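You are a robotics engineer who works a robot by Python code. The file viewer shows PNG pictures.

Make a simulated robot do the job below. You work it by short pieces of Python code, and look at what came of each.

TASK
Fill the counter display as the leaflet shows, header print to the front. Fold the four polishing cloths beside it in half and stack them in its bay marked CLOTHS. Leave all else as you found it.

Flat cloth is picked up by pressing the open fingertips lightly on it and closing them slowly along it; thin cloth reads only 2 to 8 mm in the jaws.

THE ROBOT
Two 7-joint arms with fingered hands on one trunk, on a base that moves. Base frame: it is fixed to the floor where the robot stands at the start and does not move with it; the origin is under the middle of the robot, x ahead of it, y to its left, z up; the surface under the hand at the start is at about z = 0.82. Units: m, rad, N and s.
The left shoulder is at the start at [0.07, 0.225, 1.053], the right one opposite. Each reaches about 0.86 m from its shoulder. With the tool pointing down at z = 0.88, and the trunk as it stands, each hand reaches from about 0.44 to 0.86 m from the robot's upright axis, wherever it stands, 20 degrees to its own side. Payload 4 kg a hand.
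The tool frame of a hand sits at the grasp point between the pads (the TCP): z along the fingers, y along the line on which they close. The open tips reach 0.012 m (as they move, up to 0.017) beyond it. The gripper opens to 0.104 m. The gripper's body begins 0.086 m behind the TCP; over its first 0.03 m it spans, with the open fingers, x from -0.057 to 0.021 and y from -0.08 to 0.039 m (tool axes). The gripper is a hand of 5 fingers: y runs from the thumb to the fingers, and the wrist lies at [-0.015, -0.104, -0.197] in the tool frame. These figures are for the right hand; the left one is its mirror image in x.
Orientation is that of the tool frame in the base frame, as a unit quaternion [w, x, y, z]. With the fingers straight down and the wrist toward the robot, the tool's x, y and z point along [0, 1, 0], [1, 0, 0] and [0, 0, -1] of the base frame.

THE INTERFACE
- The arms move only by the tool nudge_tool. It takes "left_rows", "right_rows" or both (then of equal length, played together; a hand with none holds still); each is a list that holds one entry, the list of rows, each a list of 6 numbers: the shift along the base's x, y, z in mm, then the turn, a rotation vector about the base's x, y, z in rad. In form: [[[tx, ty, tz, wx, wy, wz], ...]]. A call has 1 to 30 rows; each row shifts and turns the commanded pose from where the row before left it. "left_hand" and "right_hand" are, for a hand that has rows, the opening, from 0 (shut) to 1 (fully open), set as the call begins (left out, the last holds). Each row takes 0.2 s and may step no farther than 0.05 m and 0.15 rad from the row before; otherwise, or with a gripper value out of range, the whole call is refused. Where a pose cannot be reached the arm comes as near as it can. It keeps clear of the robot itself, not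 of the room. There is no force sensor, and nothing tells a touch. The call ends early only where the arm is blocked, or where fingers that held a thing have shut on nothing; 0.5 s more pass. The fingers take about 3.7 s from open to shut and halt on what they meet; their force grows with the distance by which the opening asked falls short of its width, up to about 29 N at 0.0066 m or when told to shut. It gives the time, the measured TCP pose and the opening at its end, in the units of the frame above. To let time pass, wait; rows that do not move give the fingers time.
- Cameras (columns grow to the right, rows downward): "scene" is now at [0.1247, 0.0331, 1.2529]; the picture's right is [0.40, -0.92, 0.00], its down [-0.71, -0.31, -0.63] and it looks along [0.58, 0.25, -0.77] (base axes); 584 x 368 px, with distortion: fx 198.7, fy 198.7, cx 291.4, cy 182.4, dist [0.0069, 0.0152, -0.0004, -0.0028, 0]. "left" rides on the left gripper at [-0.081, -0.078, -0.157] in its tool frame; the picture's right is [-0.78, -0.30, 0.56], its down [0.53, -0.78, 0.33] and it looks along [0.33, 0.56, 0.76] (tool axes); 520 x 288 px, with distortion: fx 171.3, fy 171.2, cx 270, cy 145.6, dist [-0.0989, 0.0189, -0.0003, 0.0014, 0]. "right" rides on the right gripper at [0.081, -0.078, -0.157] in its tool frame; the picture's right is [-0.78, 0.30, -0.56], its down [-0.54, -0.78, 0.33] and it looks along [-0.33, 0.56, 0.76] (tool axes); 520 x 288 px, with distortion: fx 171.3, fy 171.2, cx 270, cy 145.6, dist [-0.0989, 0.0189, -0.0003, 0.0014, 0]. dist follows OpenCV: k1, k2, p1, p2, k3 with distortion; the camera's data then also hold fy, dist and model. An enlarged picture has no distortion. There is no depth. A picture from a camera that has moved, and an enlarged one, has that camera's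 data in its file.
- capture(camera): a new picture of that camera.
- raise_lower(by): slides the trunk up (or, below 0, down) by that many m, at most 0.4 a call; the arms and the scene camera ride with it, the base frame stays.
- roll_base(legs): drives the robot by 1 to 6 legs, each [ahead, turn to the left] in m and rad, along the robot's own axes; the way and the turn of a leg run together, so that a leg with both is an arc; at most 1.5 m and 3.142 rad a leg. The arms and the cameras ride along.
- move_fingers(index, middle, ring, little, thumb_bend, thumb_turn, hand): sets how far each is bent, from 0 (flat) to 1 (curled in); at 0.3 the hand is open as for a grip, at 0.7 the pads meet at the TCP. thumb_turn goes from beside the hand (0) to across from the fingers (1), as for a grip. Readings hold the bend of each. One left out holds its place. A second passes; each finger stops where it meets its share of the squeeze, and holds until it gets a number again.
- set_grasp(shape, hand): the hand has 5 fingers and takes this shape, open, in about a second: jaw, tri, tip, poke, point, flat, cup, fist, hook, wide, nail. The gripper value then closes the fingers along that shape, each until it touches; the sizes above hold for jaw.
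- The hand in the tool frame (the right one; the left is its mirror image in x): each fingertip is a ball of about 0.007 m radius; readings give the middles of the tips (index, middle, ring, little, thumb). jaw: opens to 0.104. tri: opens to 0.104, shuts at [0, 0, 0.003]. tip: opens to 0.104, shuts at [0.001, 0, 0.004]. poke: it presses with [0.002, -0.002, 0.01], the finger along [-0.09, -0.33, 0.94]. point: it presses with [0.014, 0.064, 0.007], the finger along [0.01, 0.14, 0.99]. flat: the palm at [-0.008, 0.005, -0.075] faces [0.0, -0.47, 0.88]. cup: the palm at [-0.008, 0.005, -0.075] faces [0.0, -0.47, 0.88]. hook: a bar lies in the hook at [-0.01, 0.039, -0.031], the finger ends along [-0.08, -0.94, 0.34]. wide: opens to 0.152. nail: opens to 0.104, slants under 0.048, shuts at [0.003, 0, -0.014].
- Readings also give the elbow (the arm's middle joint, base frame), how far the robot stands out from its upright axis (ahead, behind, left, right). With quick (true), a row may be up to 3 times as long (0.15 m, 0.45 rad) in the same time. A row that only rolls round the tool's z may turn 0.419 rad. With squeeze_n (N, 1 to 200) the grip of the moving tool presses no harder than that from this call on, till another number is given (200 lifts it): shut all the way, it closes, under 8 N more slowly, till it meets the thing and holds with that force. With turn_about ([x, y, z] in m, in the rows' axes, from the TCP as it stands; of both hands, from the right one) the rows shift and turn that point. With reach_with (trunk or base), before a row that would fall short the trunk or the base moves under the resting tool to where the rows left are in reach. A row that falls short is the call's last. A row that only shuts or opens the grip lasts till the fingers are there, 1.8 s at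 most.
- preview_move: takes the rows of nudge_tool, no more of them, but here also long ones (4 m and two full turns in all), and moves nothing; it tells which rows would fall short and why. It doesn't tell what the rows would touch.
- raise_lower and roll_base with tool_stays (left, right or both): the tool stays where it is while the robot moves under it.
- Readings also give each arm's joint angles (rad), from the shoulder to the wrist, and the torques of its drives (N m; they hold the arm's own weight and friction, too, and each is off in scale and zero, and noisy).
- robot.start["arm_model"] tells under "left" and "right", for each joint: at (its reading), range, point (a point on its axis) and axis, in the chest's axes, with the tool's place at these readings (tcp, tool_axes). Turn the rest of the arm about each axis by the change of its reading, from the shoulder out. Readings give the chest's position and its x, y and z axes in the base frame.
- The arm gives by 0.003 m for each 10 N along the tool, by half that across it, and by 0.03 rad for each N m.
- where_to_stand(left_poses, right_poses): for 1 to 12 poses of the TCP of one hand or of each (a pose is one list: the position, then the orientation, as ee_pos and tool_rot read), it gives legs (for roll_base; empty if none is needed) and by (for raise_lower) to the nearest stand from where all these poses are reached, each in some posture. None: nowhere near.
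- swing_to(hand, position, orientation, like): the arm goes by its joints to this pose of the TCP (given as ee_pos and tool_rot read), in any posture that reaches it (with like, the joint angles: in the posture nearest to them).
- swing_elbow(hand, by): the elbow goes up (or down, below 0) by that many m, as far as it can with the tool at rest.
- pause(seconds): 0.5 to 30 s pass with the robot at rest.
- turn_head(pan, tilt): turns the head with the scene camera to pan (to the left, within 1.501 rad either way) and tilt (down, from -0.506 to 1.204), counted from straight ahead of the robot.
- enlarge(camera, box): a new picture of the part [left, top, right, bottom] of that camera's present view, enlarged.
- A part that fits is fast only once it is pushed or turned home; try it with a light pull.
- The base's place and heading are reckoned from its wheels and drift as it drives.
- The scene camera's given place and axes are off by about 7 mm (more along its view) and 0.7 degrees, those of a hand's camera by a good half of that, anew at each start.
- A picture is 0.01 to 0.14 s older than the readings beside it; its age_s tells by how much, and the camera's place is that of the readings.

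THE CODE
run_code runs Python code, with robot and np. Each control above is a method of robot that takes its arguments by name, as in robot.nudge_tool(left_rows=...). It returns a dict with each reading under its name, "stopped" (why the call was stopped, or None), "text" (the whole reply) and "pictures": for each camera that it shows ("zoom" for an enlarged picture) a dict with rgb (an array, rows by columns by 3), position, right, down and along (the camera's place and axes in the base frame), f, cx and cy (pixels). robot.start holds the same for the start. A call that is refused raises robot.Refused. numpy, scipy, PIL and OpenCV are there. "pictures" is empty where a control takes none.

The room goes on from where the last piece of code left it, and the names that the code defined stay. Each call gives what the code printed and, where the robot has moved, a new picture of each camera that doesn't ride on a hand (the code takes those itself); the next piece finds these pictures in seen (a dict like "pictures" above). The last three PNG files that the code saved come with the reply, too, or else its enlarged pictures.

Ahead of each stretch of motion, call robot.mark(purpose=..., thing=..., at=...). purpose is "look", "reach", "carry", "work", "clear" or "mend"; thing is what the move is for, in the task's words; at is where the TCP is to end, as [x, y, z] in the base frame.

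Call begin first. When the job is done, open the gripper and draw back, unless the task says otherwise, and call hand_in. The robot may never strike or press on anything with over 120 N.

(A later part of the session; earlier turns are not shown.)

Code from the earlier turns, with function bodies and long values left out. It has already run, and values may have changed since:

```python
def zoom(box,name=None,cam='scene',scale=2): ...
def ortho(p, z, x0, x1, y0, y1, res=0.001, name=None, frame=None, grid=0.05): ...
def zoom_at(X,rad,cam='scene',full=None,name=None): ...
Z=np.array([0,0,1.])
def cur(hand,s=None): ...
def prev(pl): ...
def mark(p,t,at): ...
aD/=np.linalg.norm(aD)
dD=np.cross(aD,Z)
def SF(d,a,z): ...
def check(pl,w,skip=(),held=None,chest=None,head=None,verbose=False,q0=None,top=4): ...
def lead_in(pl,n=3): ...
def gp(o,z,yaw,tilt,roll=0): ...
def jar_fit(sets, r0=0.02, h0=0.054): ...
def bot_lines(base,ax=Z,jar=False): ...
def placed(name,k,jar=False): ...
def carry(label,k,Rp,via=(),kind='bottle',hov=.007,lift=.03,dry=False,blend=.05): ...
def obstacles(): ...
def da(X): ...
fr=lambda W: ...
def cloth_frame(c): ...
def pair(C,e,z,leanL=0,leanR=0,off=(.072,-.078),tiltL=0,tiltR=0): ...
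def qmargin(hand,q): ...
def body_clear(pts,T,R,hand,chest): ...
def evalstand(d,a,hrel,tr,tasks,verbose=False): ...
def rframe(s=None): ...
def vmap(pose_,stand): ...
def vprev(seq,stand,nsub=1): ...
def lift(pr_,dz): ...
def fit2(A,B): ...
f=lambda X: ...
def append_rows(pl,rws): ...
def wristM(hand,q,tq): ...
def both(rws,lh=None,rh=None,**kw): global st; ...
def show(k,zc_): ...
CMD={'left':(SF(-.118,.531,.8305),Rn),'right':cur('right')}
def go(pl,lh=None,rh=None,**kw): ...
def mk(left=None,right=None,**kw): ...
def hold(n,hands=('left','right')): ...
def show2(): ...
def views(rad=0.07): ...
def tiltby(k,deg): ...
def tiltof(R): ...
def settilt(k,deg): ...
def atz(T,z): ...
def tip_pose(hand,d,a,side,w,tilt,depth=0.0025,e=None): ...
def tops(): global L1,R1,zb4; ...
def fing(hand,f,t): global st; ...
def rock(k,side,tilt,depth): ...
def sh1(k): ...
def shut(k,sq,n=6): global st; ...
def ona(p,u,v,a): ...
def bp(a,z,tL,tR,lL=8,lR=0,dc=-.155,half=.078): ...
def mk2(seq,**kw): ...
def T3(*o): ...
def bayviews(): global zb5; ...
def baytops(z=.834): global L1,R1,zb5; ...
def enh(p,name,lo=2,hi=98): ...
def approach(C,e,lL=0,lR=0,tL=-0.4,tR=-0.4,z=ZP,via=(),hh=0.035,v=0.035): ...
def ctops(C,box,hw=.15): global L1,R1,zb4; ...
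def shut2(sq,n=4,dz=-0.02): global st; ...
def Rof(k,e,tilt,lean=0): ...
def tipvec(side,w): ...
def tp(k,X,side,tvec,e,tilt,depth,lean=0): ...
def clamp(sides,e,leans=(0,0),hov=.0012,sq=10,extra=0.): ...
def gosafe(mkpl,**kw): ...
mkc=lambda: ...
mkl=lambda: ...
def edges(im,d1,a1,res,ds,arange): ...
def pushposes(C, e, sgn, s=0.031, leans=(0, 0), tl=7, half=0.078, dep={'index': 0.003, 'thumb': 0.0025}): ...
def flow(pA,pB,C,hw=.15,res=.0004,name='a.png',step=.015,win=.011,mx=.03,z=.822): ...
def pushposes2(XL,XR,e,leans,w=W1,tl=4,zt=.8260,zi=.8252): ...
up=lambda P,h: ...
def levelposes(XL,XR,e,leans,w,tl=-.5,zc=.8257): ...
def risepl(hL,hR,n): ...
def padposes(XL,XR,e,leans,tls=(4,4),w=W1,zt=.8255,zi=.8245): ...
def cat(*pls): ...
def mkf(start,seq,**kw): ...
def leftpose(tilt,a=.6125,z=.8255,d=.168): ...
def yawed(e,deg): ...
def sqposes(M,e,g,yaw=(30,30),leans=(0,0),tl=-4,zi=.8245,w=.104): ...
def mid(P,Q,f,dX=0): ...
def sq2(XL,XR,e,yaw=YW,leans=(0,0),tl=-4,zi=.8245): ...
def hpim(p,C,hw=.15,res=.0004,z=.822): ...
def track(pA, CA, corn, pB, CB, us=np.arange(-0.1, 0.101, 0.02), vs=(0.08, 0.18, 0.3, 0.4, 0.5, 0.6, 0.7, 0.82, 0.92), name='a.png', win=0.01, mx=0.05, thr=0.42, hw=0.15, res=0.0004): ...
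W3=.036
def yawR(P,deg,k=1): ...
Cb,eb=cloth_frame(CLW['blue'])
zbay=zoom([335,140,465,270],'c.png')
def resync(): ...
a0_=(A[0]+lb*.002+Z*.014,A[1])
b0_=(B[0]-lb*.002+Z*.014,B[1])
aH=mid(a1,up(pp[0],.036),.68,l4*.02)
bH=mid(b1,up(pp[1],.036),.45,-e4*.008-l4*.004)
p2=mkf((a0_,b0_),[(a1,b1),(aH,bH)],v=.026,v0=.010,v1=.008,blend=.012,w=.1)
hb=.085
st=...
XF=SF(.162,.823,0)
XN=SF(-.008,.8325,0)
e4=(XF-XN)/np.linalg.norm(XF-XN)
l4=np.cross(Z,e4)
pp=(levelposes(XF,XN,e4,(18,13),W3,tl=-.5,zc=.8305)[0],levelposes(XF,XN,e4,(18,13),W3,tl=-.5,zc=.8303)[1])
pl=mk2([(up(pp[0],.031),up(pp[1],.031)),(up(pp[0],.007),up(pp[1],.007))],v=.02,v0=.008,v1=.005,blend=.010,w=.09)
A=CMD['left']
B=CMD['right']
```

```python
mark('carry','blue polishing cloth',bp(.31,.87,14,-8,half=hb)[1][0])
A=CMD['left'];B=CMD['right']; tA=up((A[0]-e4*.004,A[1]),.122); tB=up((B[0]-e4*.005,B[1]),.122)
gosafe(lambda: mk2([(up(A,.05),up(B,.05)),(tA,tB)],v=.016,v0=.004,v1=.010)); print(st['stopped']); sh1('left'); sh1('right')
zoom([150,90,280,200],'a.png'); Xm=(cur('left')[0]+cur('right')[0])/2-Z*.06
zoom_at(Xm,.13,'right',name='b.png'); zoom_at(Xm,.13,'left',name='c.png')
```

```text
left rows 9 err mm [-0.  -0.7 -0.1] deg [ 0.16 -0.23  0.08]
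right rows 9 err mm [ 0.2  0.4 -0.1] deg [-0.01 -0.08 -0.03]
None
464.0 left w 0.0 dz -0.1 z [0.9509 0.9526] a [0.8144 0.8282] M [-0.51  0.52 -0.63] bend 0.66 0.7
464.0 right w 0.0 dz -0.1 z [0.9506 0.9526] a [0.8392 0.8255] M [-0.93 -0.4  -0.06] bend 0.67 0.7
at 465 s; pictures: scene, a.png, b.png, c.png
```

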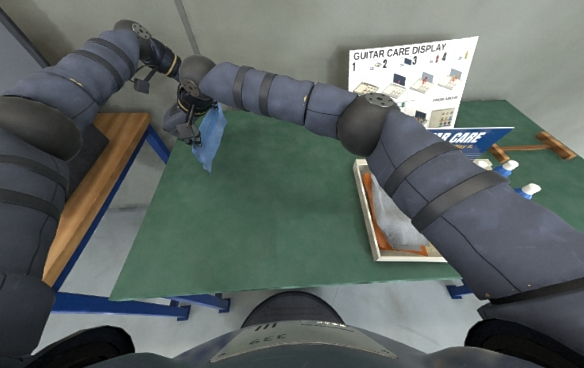

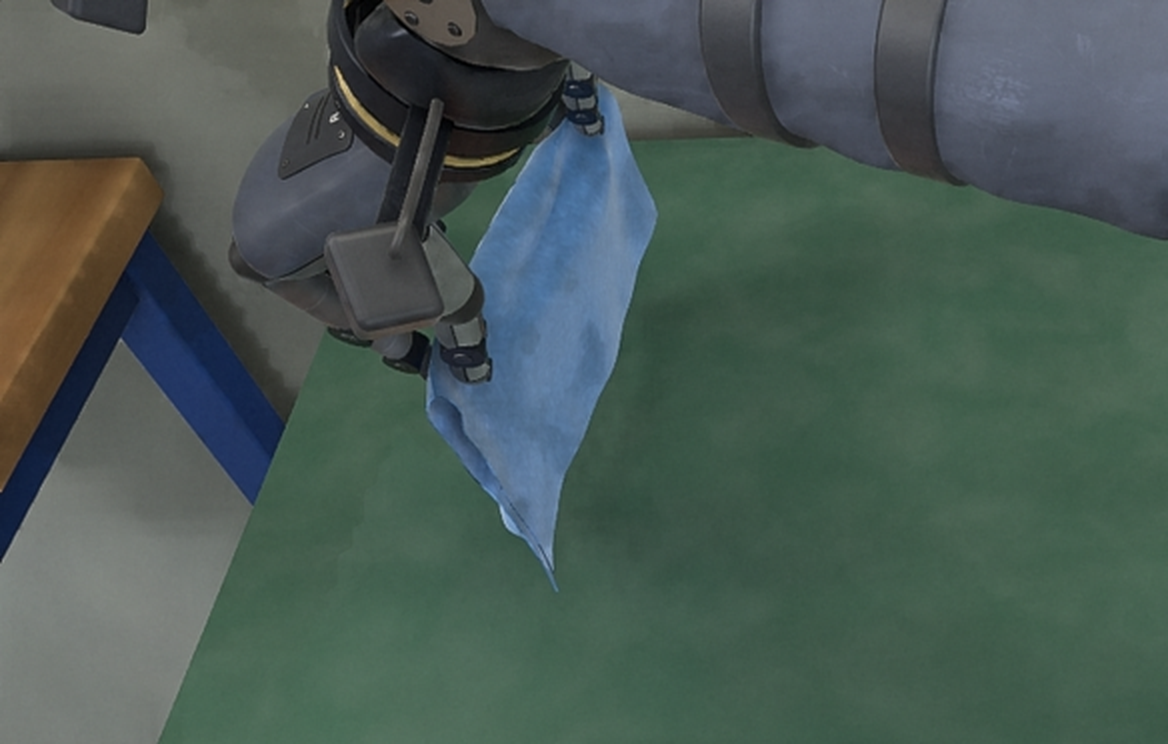

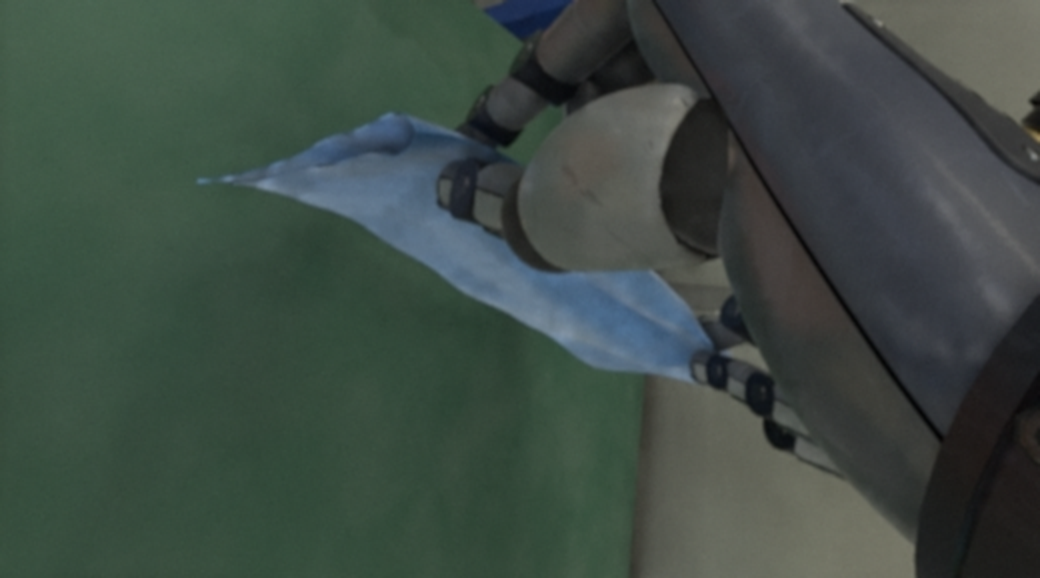

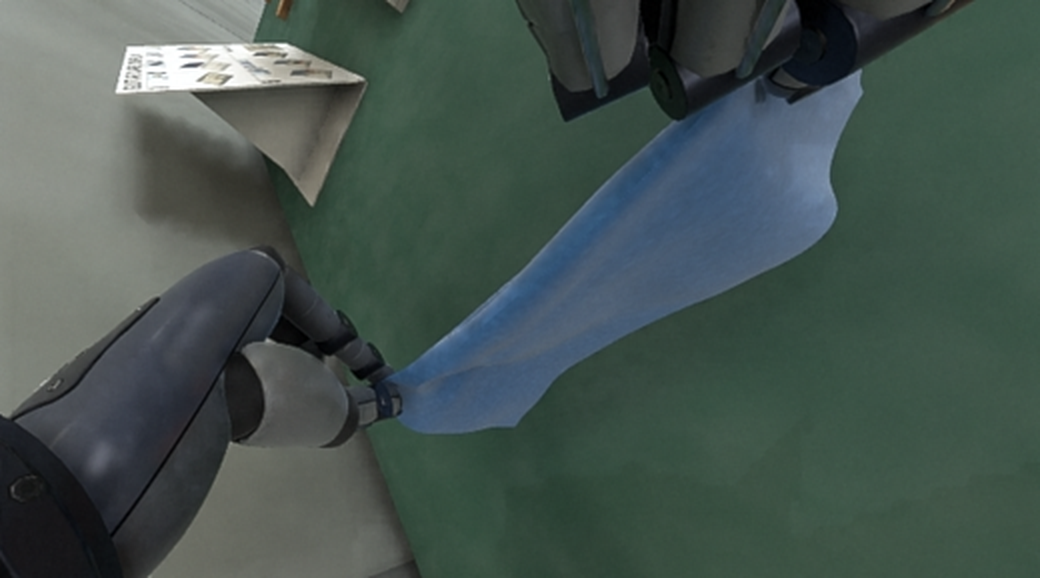

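```python
zq=zoom([345,150,475,280])
ortho(zq,.8535,-.32,.0,.16,.40,res=.0005,name='a.png',frame=fr,grid=.02); ortho(zbay,.8535,-.32,.0,.16,.40,res=.0005,name='b.png',frame=fr,grid=.02)
hb=.0855
pl=mk2([bp(.68,.985,0,0,13,8,dc=-.04,half=hb),bp(.47,1.0,5,0,6,dc=-.165,half=hb),bp(.26,1.005,17,0,half=hb,dc=-.162),bp(.195,.995,20,0,half=hb,dc=-.160)],v=.034,v0=.010,v1=.006,blend=.05)
print(len(pl['left']['rows'])); check(pl,0.,skip=('table',),top=6); prev(pl)
```

```text
23
left n 23 ik err 0.0002 q end [ 1.48 -0.35 -1.49  0.97  1.7  -0.63 -0.48] elbow [0.71 0.72 1.14]
right n 23 ik err 0.0002 q end [ 1.38  1.8  -1.31  2.12  2.26 -1.4  -1.27] elbow [0.17 0.22 1.18]
[(0.02, 'l', 'header', 23, 36), (0.061, 'l', 'red1', 23, 0), (0.083, 'l', 'red2', 23, 0), (0.096, 'r', 'red2', 23, 36), (0.102, 'r', 'green', 23, 48), (0.119, 'l', 'yel2', 23, 16)]
arm-arm [0.028 0.   ]
every row is in reach
left fingertips at the last pose, as now bent (base frame): [[0.656, 0.245, 0.992], [0.667, 0.273, 1.05], [0.683, 0.272, 1.058], [0.695, 0.271, 1.064], [0.662, 0.257, 0.989]]
right fingertips at the last pose, as now bent (base frame): [[0.498, 0.313, 0.99], [0.505, 0.302, 1.053], [0.519, 0.295, 1.06], [0.53, 0.289, 1.065], [0.494, 0.3, 0.991]]
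at 470 s; pictures: scene, a.png, b.png
```

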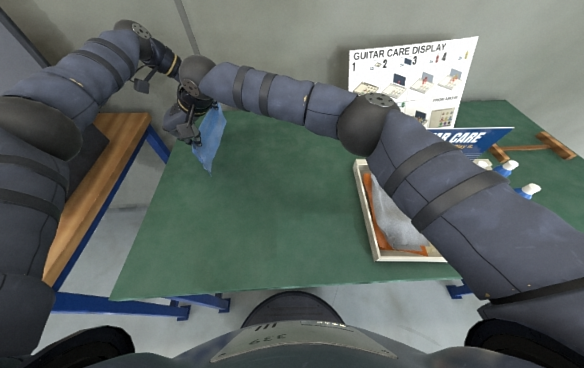

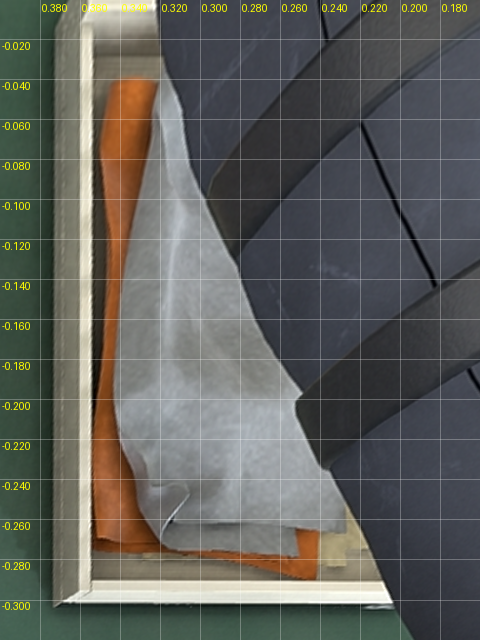

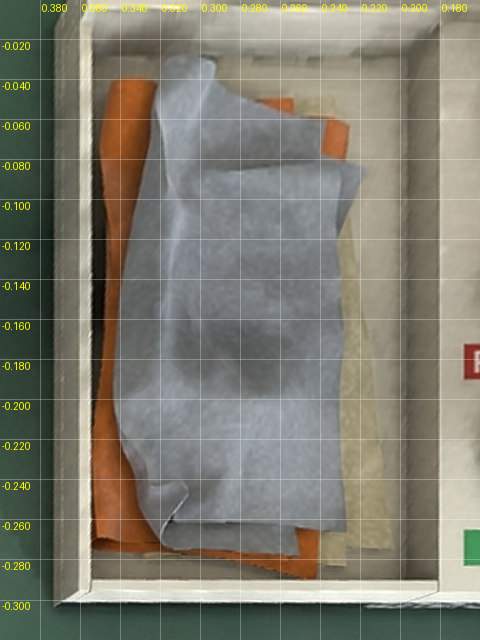

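```python
go(pl); print(st['stopped']); sh1('left'); sh1('right')
zoom([330,110,480,275],'a.png'); Xm=(cur('left')[0]+cur('right')[0])/2-Z*.06
zoom_at(Xm,.13,'right',name='b.png'); zoom_at(Xm,.13,'left',name='c.png')
```

```text
left rows 23 err mm [-0.  -0.3  0.5] deg [-0.02 -0.16  0.27]
right rows 23 err mm [-0.4 -0.1  0.1] deg [ 0.11 -0.02 -0.01]
None
480.1 left w 0.0 dz 0.5 z [0.9926 0.9891] a [0.1871 0.2005] M [-1.33  0.41 -0.46] bend 0.66 0.7
480.1 right w 0.0 dz 0.1 z [0.9896 0.9914] a [0.2008 0.1871] M [-0.75 -0.31 -0.1 ] bend 0.67 0.7
at 481 s; pictures: scene, a.png, b.png, c.png
```

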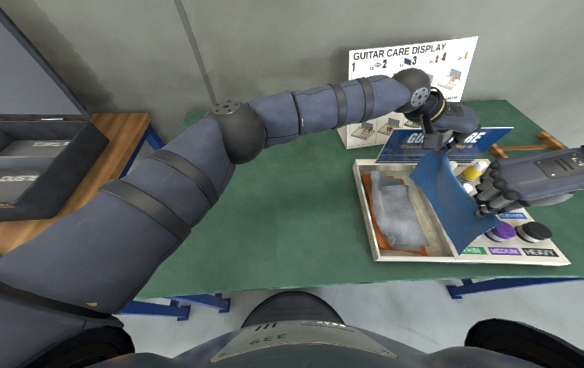

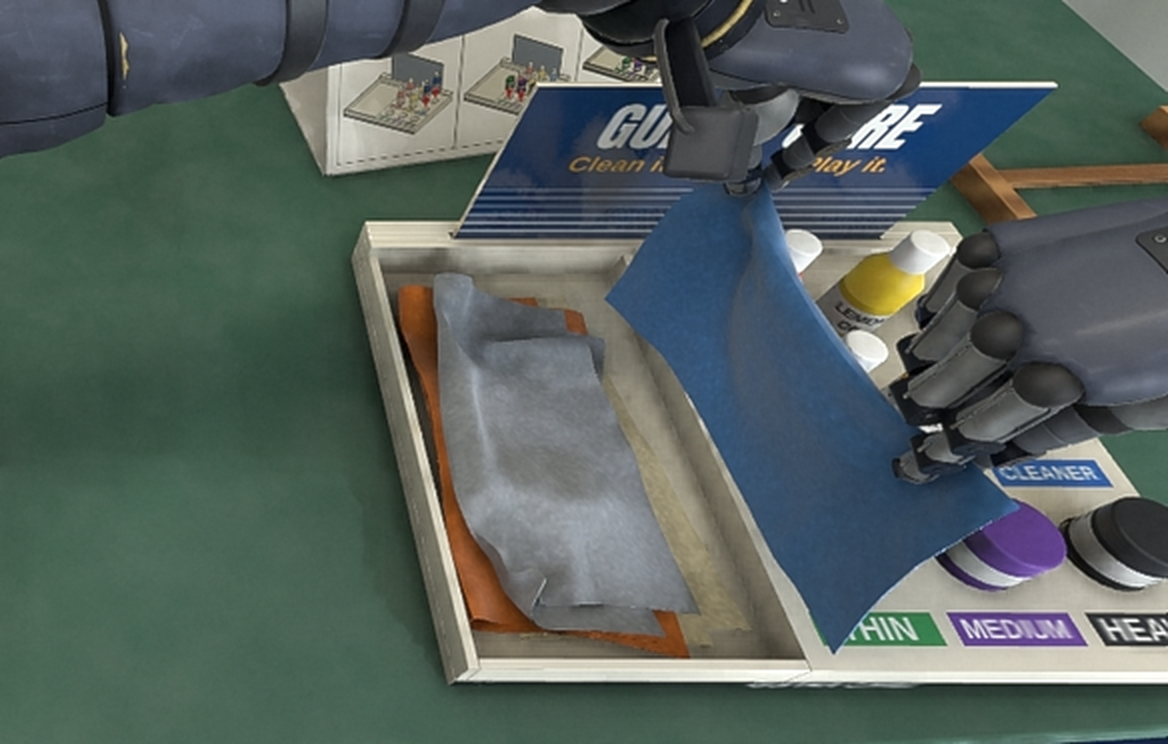

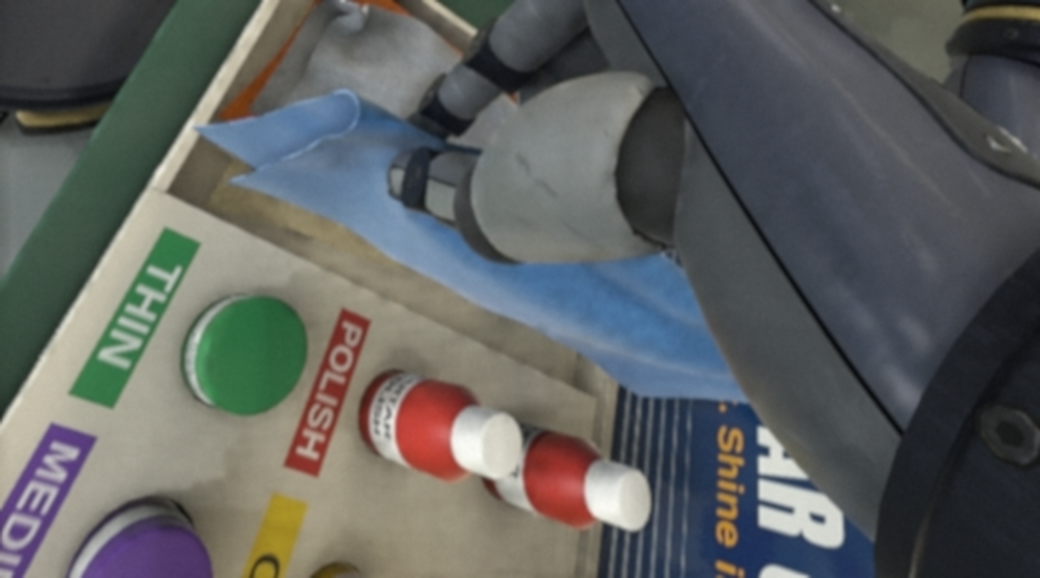

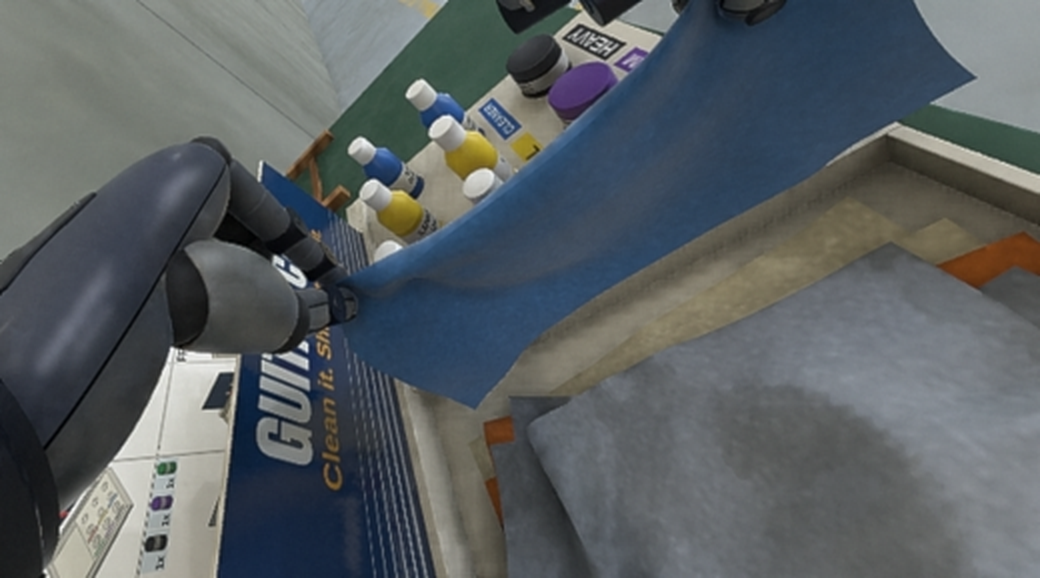

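```python
za_=zoom([330,110,480,275]); zl_=zoom_at(Xm,.13,'left'); zr_=zoom_at(Xm,.13,'right')
print('near L',T3((za_,834,652),(zl_,975,77)), T3((za_,834,652),(zr_,197,129)))
print('far L',T3((za_,607,299),(zl_,474,408)))
print('near top',T3((za_,1018,508),(zr_,345,92)))
print(np.round(da(np.array([cur('left')[0],cur('right')[0]])),3))
```

```text
near L (array([-0.2987,  0.2011,  0.8974]), [0.0007, 0.0007]) (array([-0.2983,  0.1977,  0.8944]), [0.0003, 0.0003])
far L (array([-0.0655,  0.2172,  0.8722]), [0.0008, 0.0008])
near top (array([-0.2774,  0.1905,  1.0074]), [0.004, 0.004])
[[-0.074  0.195]
 [-0.246  0.195]]
at 486 s; pictures: 1377_zoom.png, 1379_zoom.png, 1381_zoom.png
```

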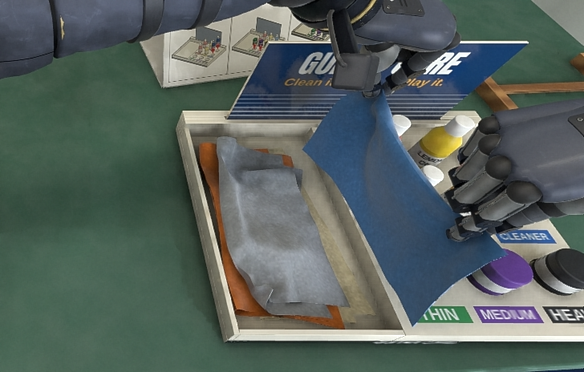

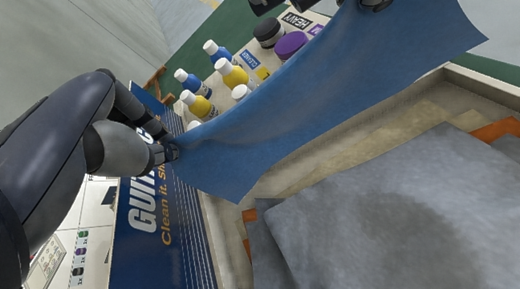

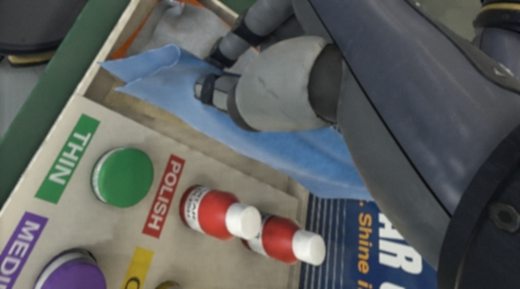

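```python
kw=dict(half=hb,dc=-.150)
sA=bp(.193,.982,20,0,16,10,**kw); sB=bp(.193,.966,20,0,16,10,**kw); sC=bp(.217,.945,18,0,16,10,**kw); sD=bp(.308,.872,14,-8,14,7,**kw)
pl=mk2([sA,sB,sC,sD],v=.013,v0=.006,v1=.005,blend=.012,w=.08)
print(len(pl['left']['rows'])); check(pl,0.,skip=('table',),top=6); prev(pl)
```

```text
16
left n 16 ik err 0.0002 q end [ 1.4  -0.05 -1.75  1.33  1.41 -0.45 -0.27] elbow [0.76 0.81 1.1 ]
right n 16 ik err 0.0001 q end [ 1.22  1.53 -1.55  2.41  1.58 -0.9  -0.8 ] elbow [0.25 0.19 1.15]
[(0.009, 'l', 'header', 3, 36), (0.024, 'r', 'wallL', 16, 16), (0.025, 'l', 'rail', 16, 24), (0.029, 'l', 'wallL', 16, 51), (0.037, 'r', 'wallF', 16, 0), (0.039, 'l', 'red1', 4, 0)]
arm-arm [ 0.051 16.   ]
every row is in reach
left fingertips at the last pose, as now bent (base frame): [[0.702, 0.349, 0.869], [0.705, 0.374, 0.929], [0.72, 0.372, 0.939], [0.731, 0.371, 0.946], [0.708, 0.361, 0.866]]
right fingertips at the last pose, as now bent (base frame): [[0.544, 0.416, 0.866], [0.547, 0.416, 0.931], [0.56, 0.41, 0.94], [0.571, 0.405, 0.946], [0.54, 0.403, 0.869]]
at 490 s; pictures: scene
```

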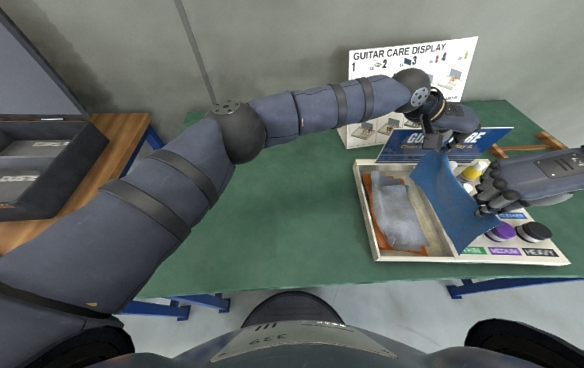

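```python
pl=mk2([bp(.194,.976,20,0,16,10,**kw)],v=.008,v0=.006,v1=.005,w=.05)
go(pl); print(st['stopped']); sh1('left'); sh1('right')
Xm=(cur('left')[0]+cur('right')[0])/2-Z*.07
za_=zoom([330,110,480,275],'a.png'); zr_=zoom_at(Xm,.15,'right',name='b.png'); zl_=zoom_at(Xm,.15,'left',name='c.png')
```

```text
left rows 4 err mm [-0.4 -0.6  0.2] deg [ 0.1  -0.14  0.13]
right rows 4 err mm [-0.5 -0.4 -0.1] deg [ 0.18  0.09 -0.05]
None
495.2 left w 0.0 dz 0.2 z [0.9732 0.97  ] a [0.1857 0.1991] M [-1.42  0.62 -0.64] bend 0.66 0.7
495.2 right w 0.0 dz -0.1 z [0.9703 0.9722] a [0.1995 0.1858] M [-0.82 -0.44 -0.06] bend 0.67 0.7
at 497 s; pictures: scene, a.png, b.png, c.png
```

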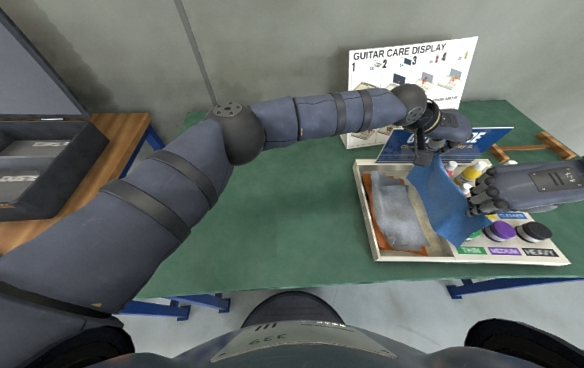

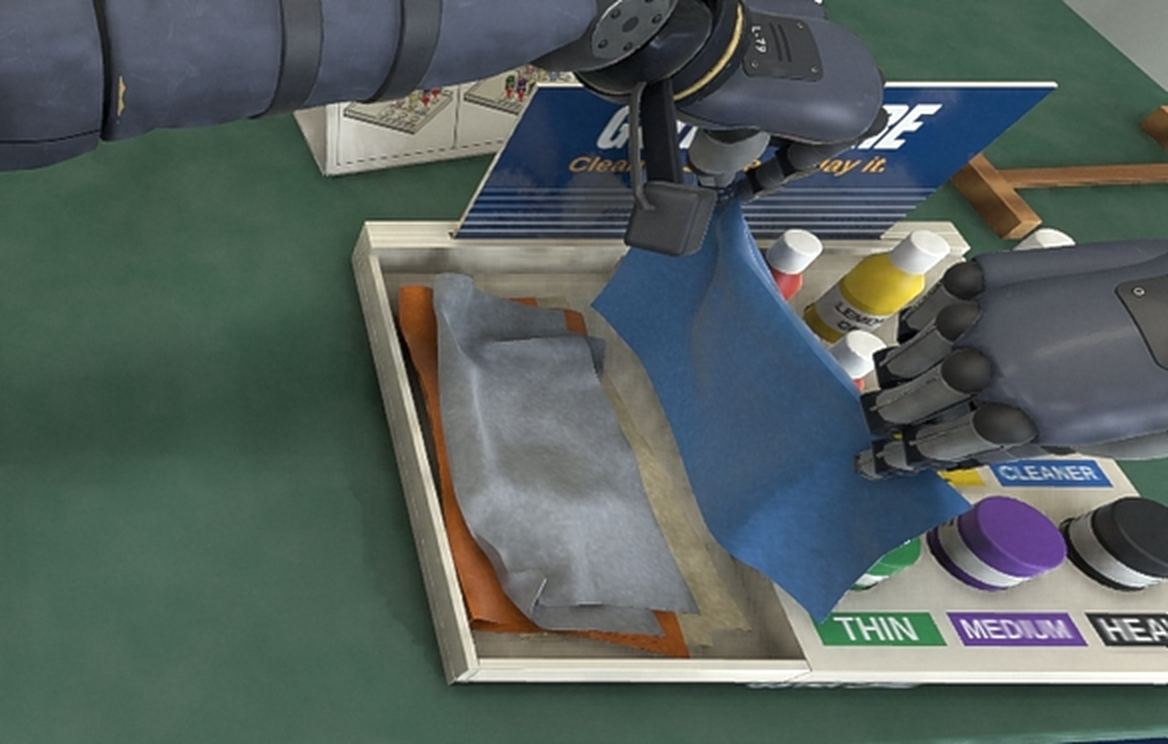

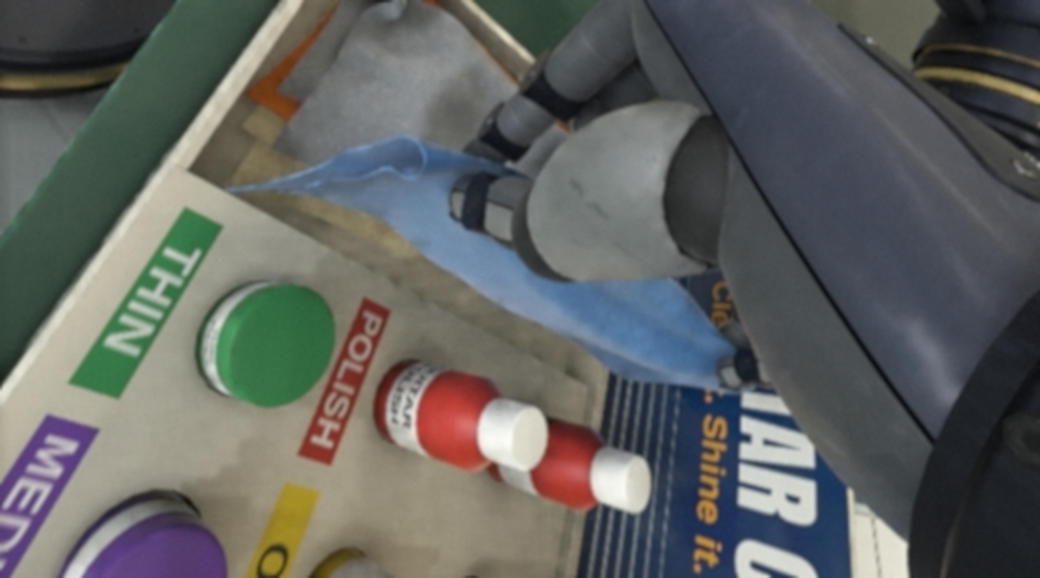

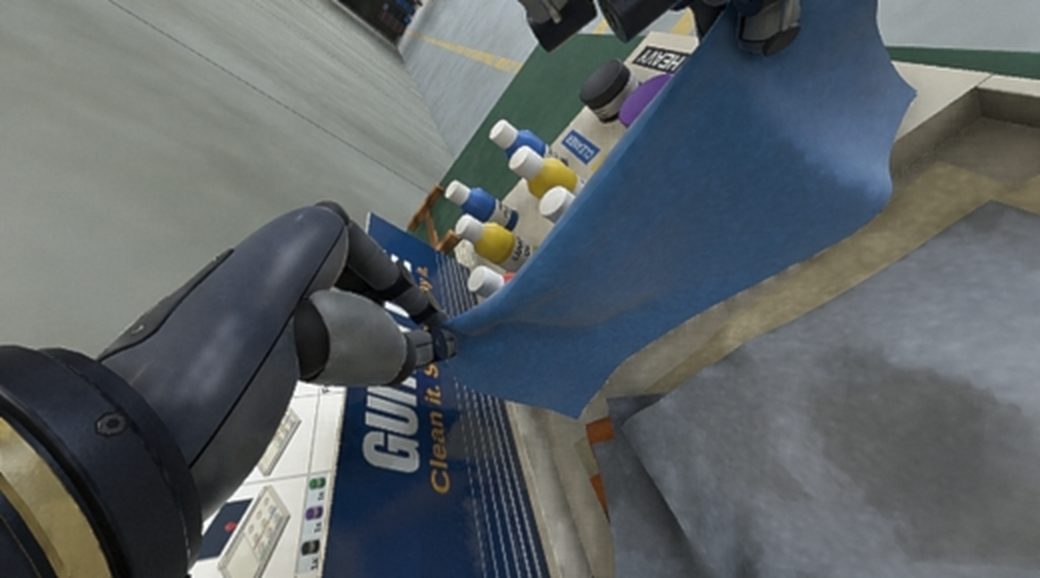

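```python
pl=mk2([bp(.198,.958,20,0,16,10,**kw),bp(.222,.938,18,0,16,10,**kw),bp(.310,.871,15,-9,14,7,**kw)],v=.013,v0=.006,v1=.005,blend=.012,w=.08)
check(pl,0.,skip=('table',))
go(pl); print(st['stopped']); sh1('left'); sh1('right')
baytops(.846); zoom([335,130,475,275],'a.png')
```

```text
left n 13 ik err 0.0002 q end [ 1.38 -0.03 -1.74  1.34  1.41 -0.44 -0.29] elbow [0.76 0.81 1.1 ]
right n 13 ik err 0.0001 q end [ 1.21  1.52 -1.54  2.42  1.55 -0.91 -0.76] elbow [0.25 0.19 1.15]
[(0.009, 'l', 'header', 0, 36), (0.022, 'r', 'wallL', 13, 16), (0.024, 'l', 'rail', 13, 24), (0.026, 'l', 'wallL', 13, 51)]
arm-arm [ 0.052 13.   ]
left rows 13 err mm [ 0.1 -0.   0. ] deg [ 0.23  0.02 -0.21]
right rows 13 err mm [-0.2 -0.4  0. ] deg [0.14 0.01 0.23]
None
503.7 left w 0.0 dz 0.0 z [0.8674 0.8653] a [0.3027 0.3164] M [-1.33  0.22 -0.26] bend 0.66 0.7
503.7 right w 0.0 dz 0.0 z [0.8646 0.8685] a [0.3147 0.3014] M [-0.73 -0.31 -0.04] bend 0.67 0.7
at 504 s; pictures: scene, b.png, c.png, a.png
```

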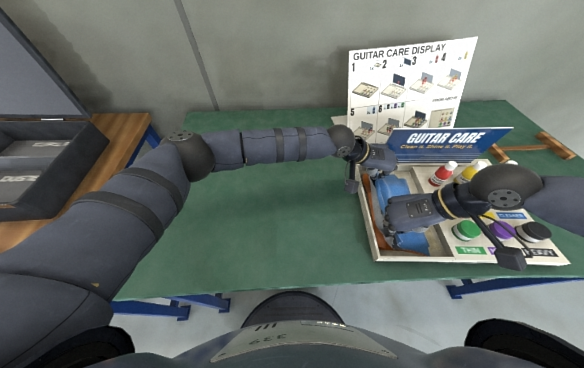

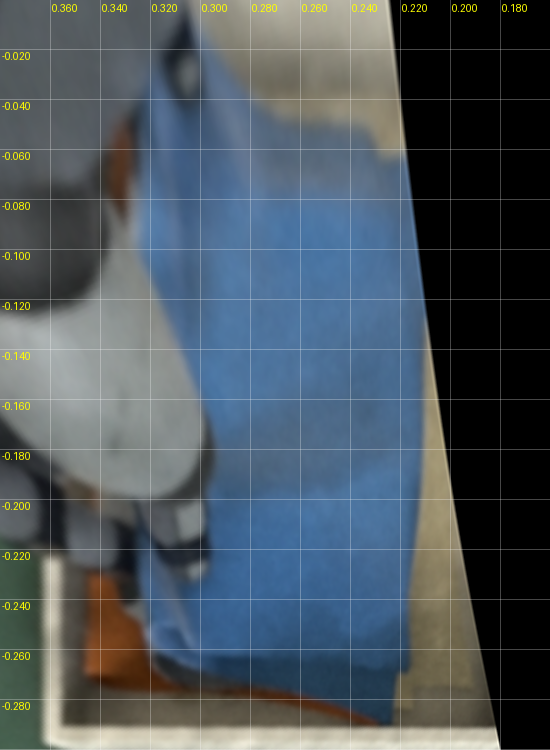

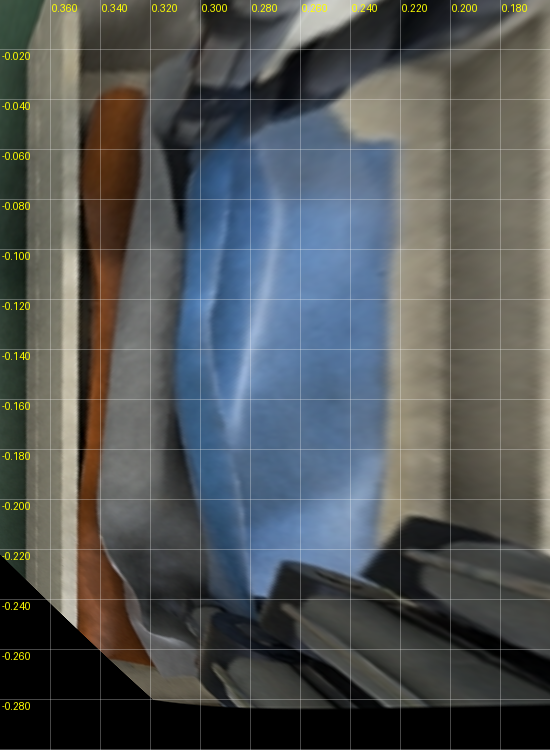

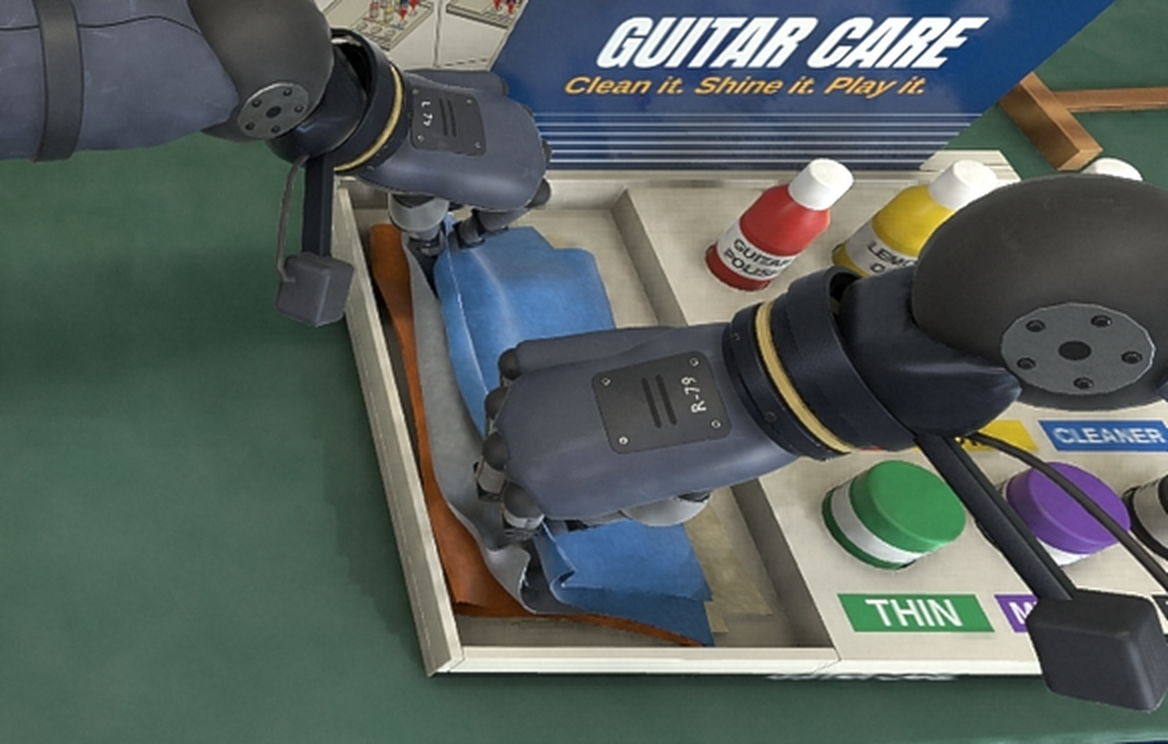

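```python
A=CMD['left'];B=CMD['right']
mark('clear','blue polishing cloth',B[0]+aD*.06+Z*.05)
def sh_(P,a,z,d=0): return (P[0]+aD*a+Z*z+dD*d,P[1])
seq=[(sh_(A,.008,.001),sh_(B,.008,.001)),(sh_(A,.040,.006),sh_(B,.040,.007)),(sh_(A,.058,.022),sh_(B,.058,.022,.002)),(sh_(A,.075,.05),sh_(B,.075,.05,.01))]
pl=lead_in(mk2(seq,v=.009,v0=.003,v1=.008,blend=.006),3)
check(pl,(0,.02),skip=('table',)); prev(pl)
```

```text
left n 15 ik err 0.0002 q end [ 1.37  0.21 -1.57  1.61  1.38 -0.61 -0.31] elbow [0.78 0.89 1.1 ]
right n 15 ik err 0.0001 q end [ 1.31  1.25 -1.43  2.48  1.5  -1.07 -0.38] elbow [0.34 0.18 1.13]
[(0.005, 'l', 'wallL', 6, 48), (0.007, 'r', 'wallL', 6, 0), (0.012, 'l', 'header', 0, 36), (0.024, 'l', 'rail', 0, 24)]
arm-arm [ 0.05 15.  ]
every row is in reach
left fingertips at the last pose, as now bent (base frame): [[0.728, 0.421, 0.918], [0.731, 0.447, 0.978], [0.746, 0.446, 0.988], [0.757, 0.444, 0.995], [0.734, 0.434, 0.915]]
right fingertips at the last pose, as now bent (base frame): [[0.579, 0.485, 0.915], [0.582, 0.486, 0.98], [0.596, 0.48, 0.989], [0.606, 0.476, 0.995], [0.575, 0.472, 0.919]]
at 504 s; pictures: scene
```

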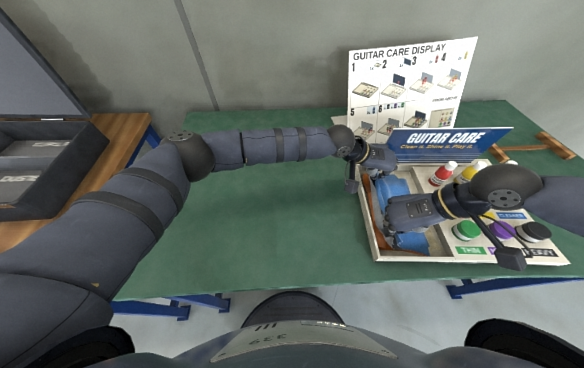

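```python
seq=[(sh_(A,.008,.001),sh_(B,.008,.001)),(sh_(A,.038,.008),sh_(B,.038,.008)),(sh_(A,.056,.024),sh_(B,.056,.024,.002)),(sh_(A,.075,.05),sh_(B,.075,.05,.012))]
pl=lead_in(mk2(seq,v=.009,v0=.003,v1=.008,blend=.006),3)
go(pl,lh=.2,rh=.2); print(st['stopped']); sh1('left'); sh1('right')
baytops(.848); zoom([335,130,475,275],'a.png')
```

```text
left rows 14 err mm [-0.4 -0.1  0.1] deg [ 0.1  -0.07 -0.2 ]
right rows 14 err mm [-0.3 -0.2  0.7] deg [ 0.12 -0.1   0.24]
None
507.7 left w 0.0214 dz 0.1 z [0.9217 0.9134] a [0.3672 0.4018] M [-1.3   0.31 -0.42] bend 0.6 0.61
507.7 right w 0.0202 dz 0.7 z [0.9156 0.9211] a [0.4016 0.3657] M [-0.74 -0.28 -0.06] bend 0.61 0.62
at 508 s; pictures: scene, b.png, c.png, a.png
```

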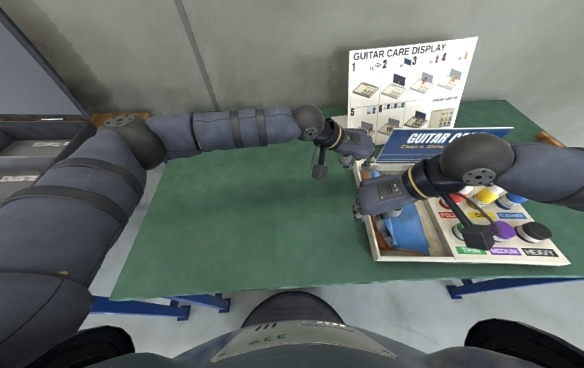

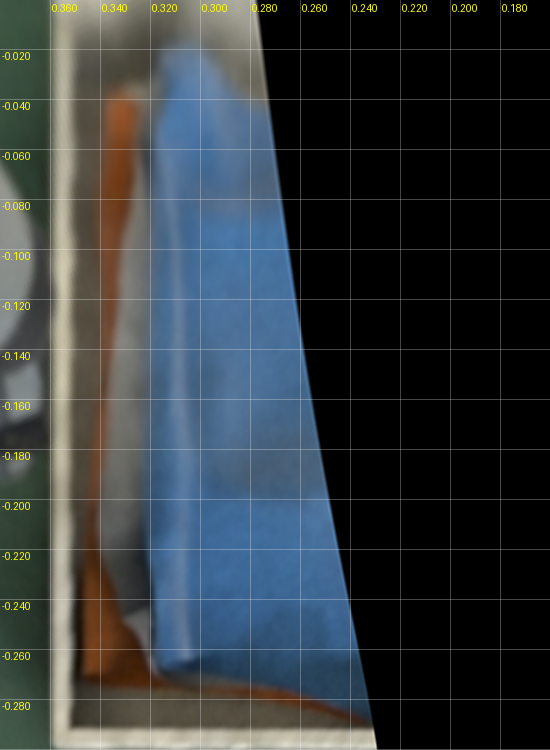

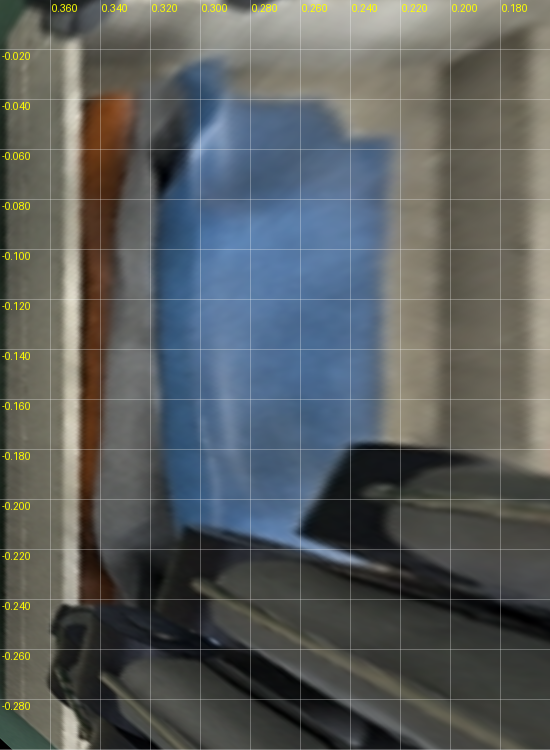

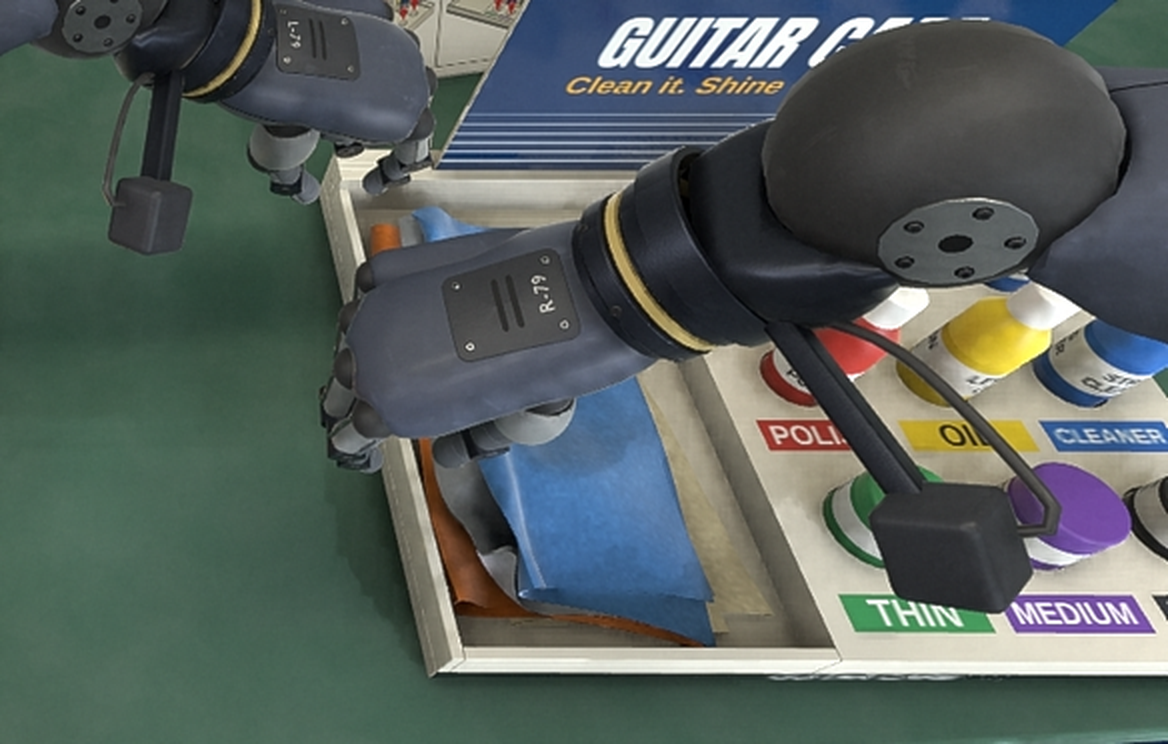

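```python
RL=Rof('left',yawed(dD,30),0,8); RR=Rof('right',yawed(dD,-30),0,5)
fin=((SF(-.04,.70,.96),RL),(SF(-.12,.53,.96),RR))
v=(mid(CMD['left'],fin[0],.5,Z*.005),mid(CMD['right'],fin[1],.45,Z*.005-dD*.012))
pl=mk2([v,fin],v=.03,v0=.01,v1=.008,blend=.04,w=.1)
print(len(pl['left']['rows'])); check(pl,(.02,.104),skip=('table',))
mark('clear','blue polishing cloth',fin[1][0])
go(pl,lh=.9,rh=.9); print(st['stopped']); sh1('left'); sh1('right')
zfin=zoom([345,150,465,275],'a.png'); ortho(zfin,.848,-.31,.0,.16,.38,res=.0004,name='b.png',frame=fr,grid=.02)
zall=zoom([330,30,584,290],'c.png')
```

```text
13
left n 13 ik err 0.0002 q end [ 1.54  0.94 -1.55  1.99  1.42 -0.92 -0.02] elbow [0.74 1.12 1.16]
right n 13 ik err 0.0001 q end [ 1.41  0.71 -1.41  2.21  1.14 -1.14  0.48] elbow [0.5  0.24 1.12]
[(0.059, 'l', 'header', 0, 28), (0.059, 'l', 'wallL', 0, 0), (0.059, 'r', 'wallL', 0, 48), (0.068, 'l', 'rail', 0, 12)]
arm-arm [0.049 0.   ]
left rows 13 err mm [-0.7 -0.2  0.7] deg [ 0.04 -0.06  0.04]
right rows 13 err mm [-0.2 -0.2  0.3] deg [-0.   -0.04 -0.08]
None
510.8 left w 0.0953 dz 0.7 z [0.957  0.9576] a [0.6531 0.7472] M [-1.1   0.06 -0.17] bend 0.33 0.33
510.8 right w 0.0948 dz 0.3 z [0.9561 0.9573] a [0.5751 0.4825] M [-1.01 -0.24 -0.19] bend 0.34 0.33
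at 511 s; pictures: scene, a.png, b.png, c.png
```

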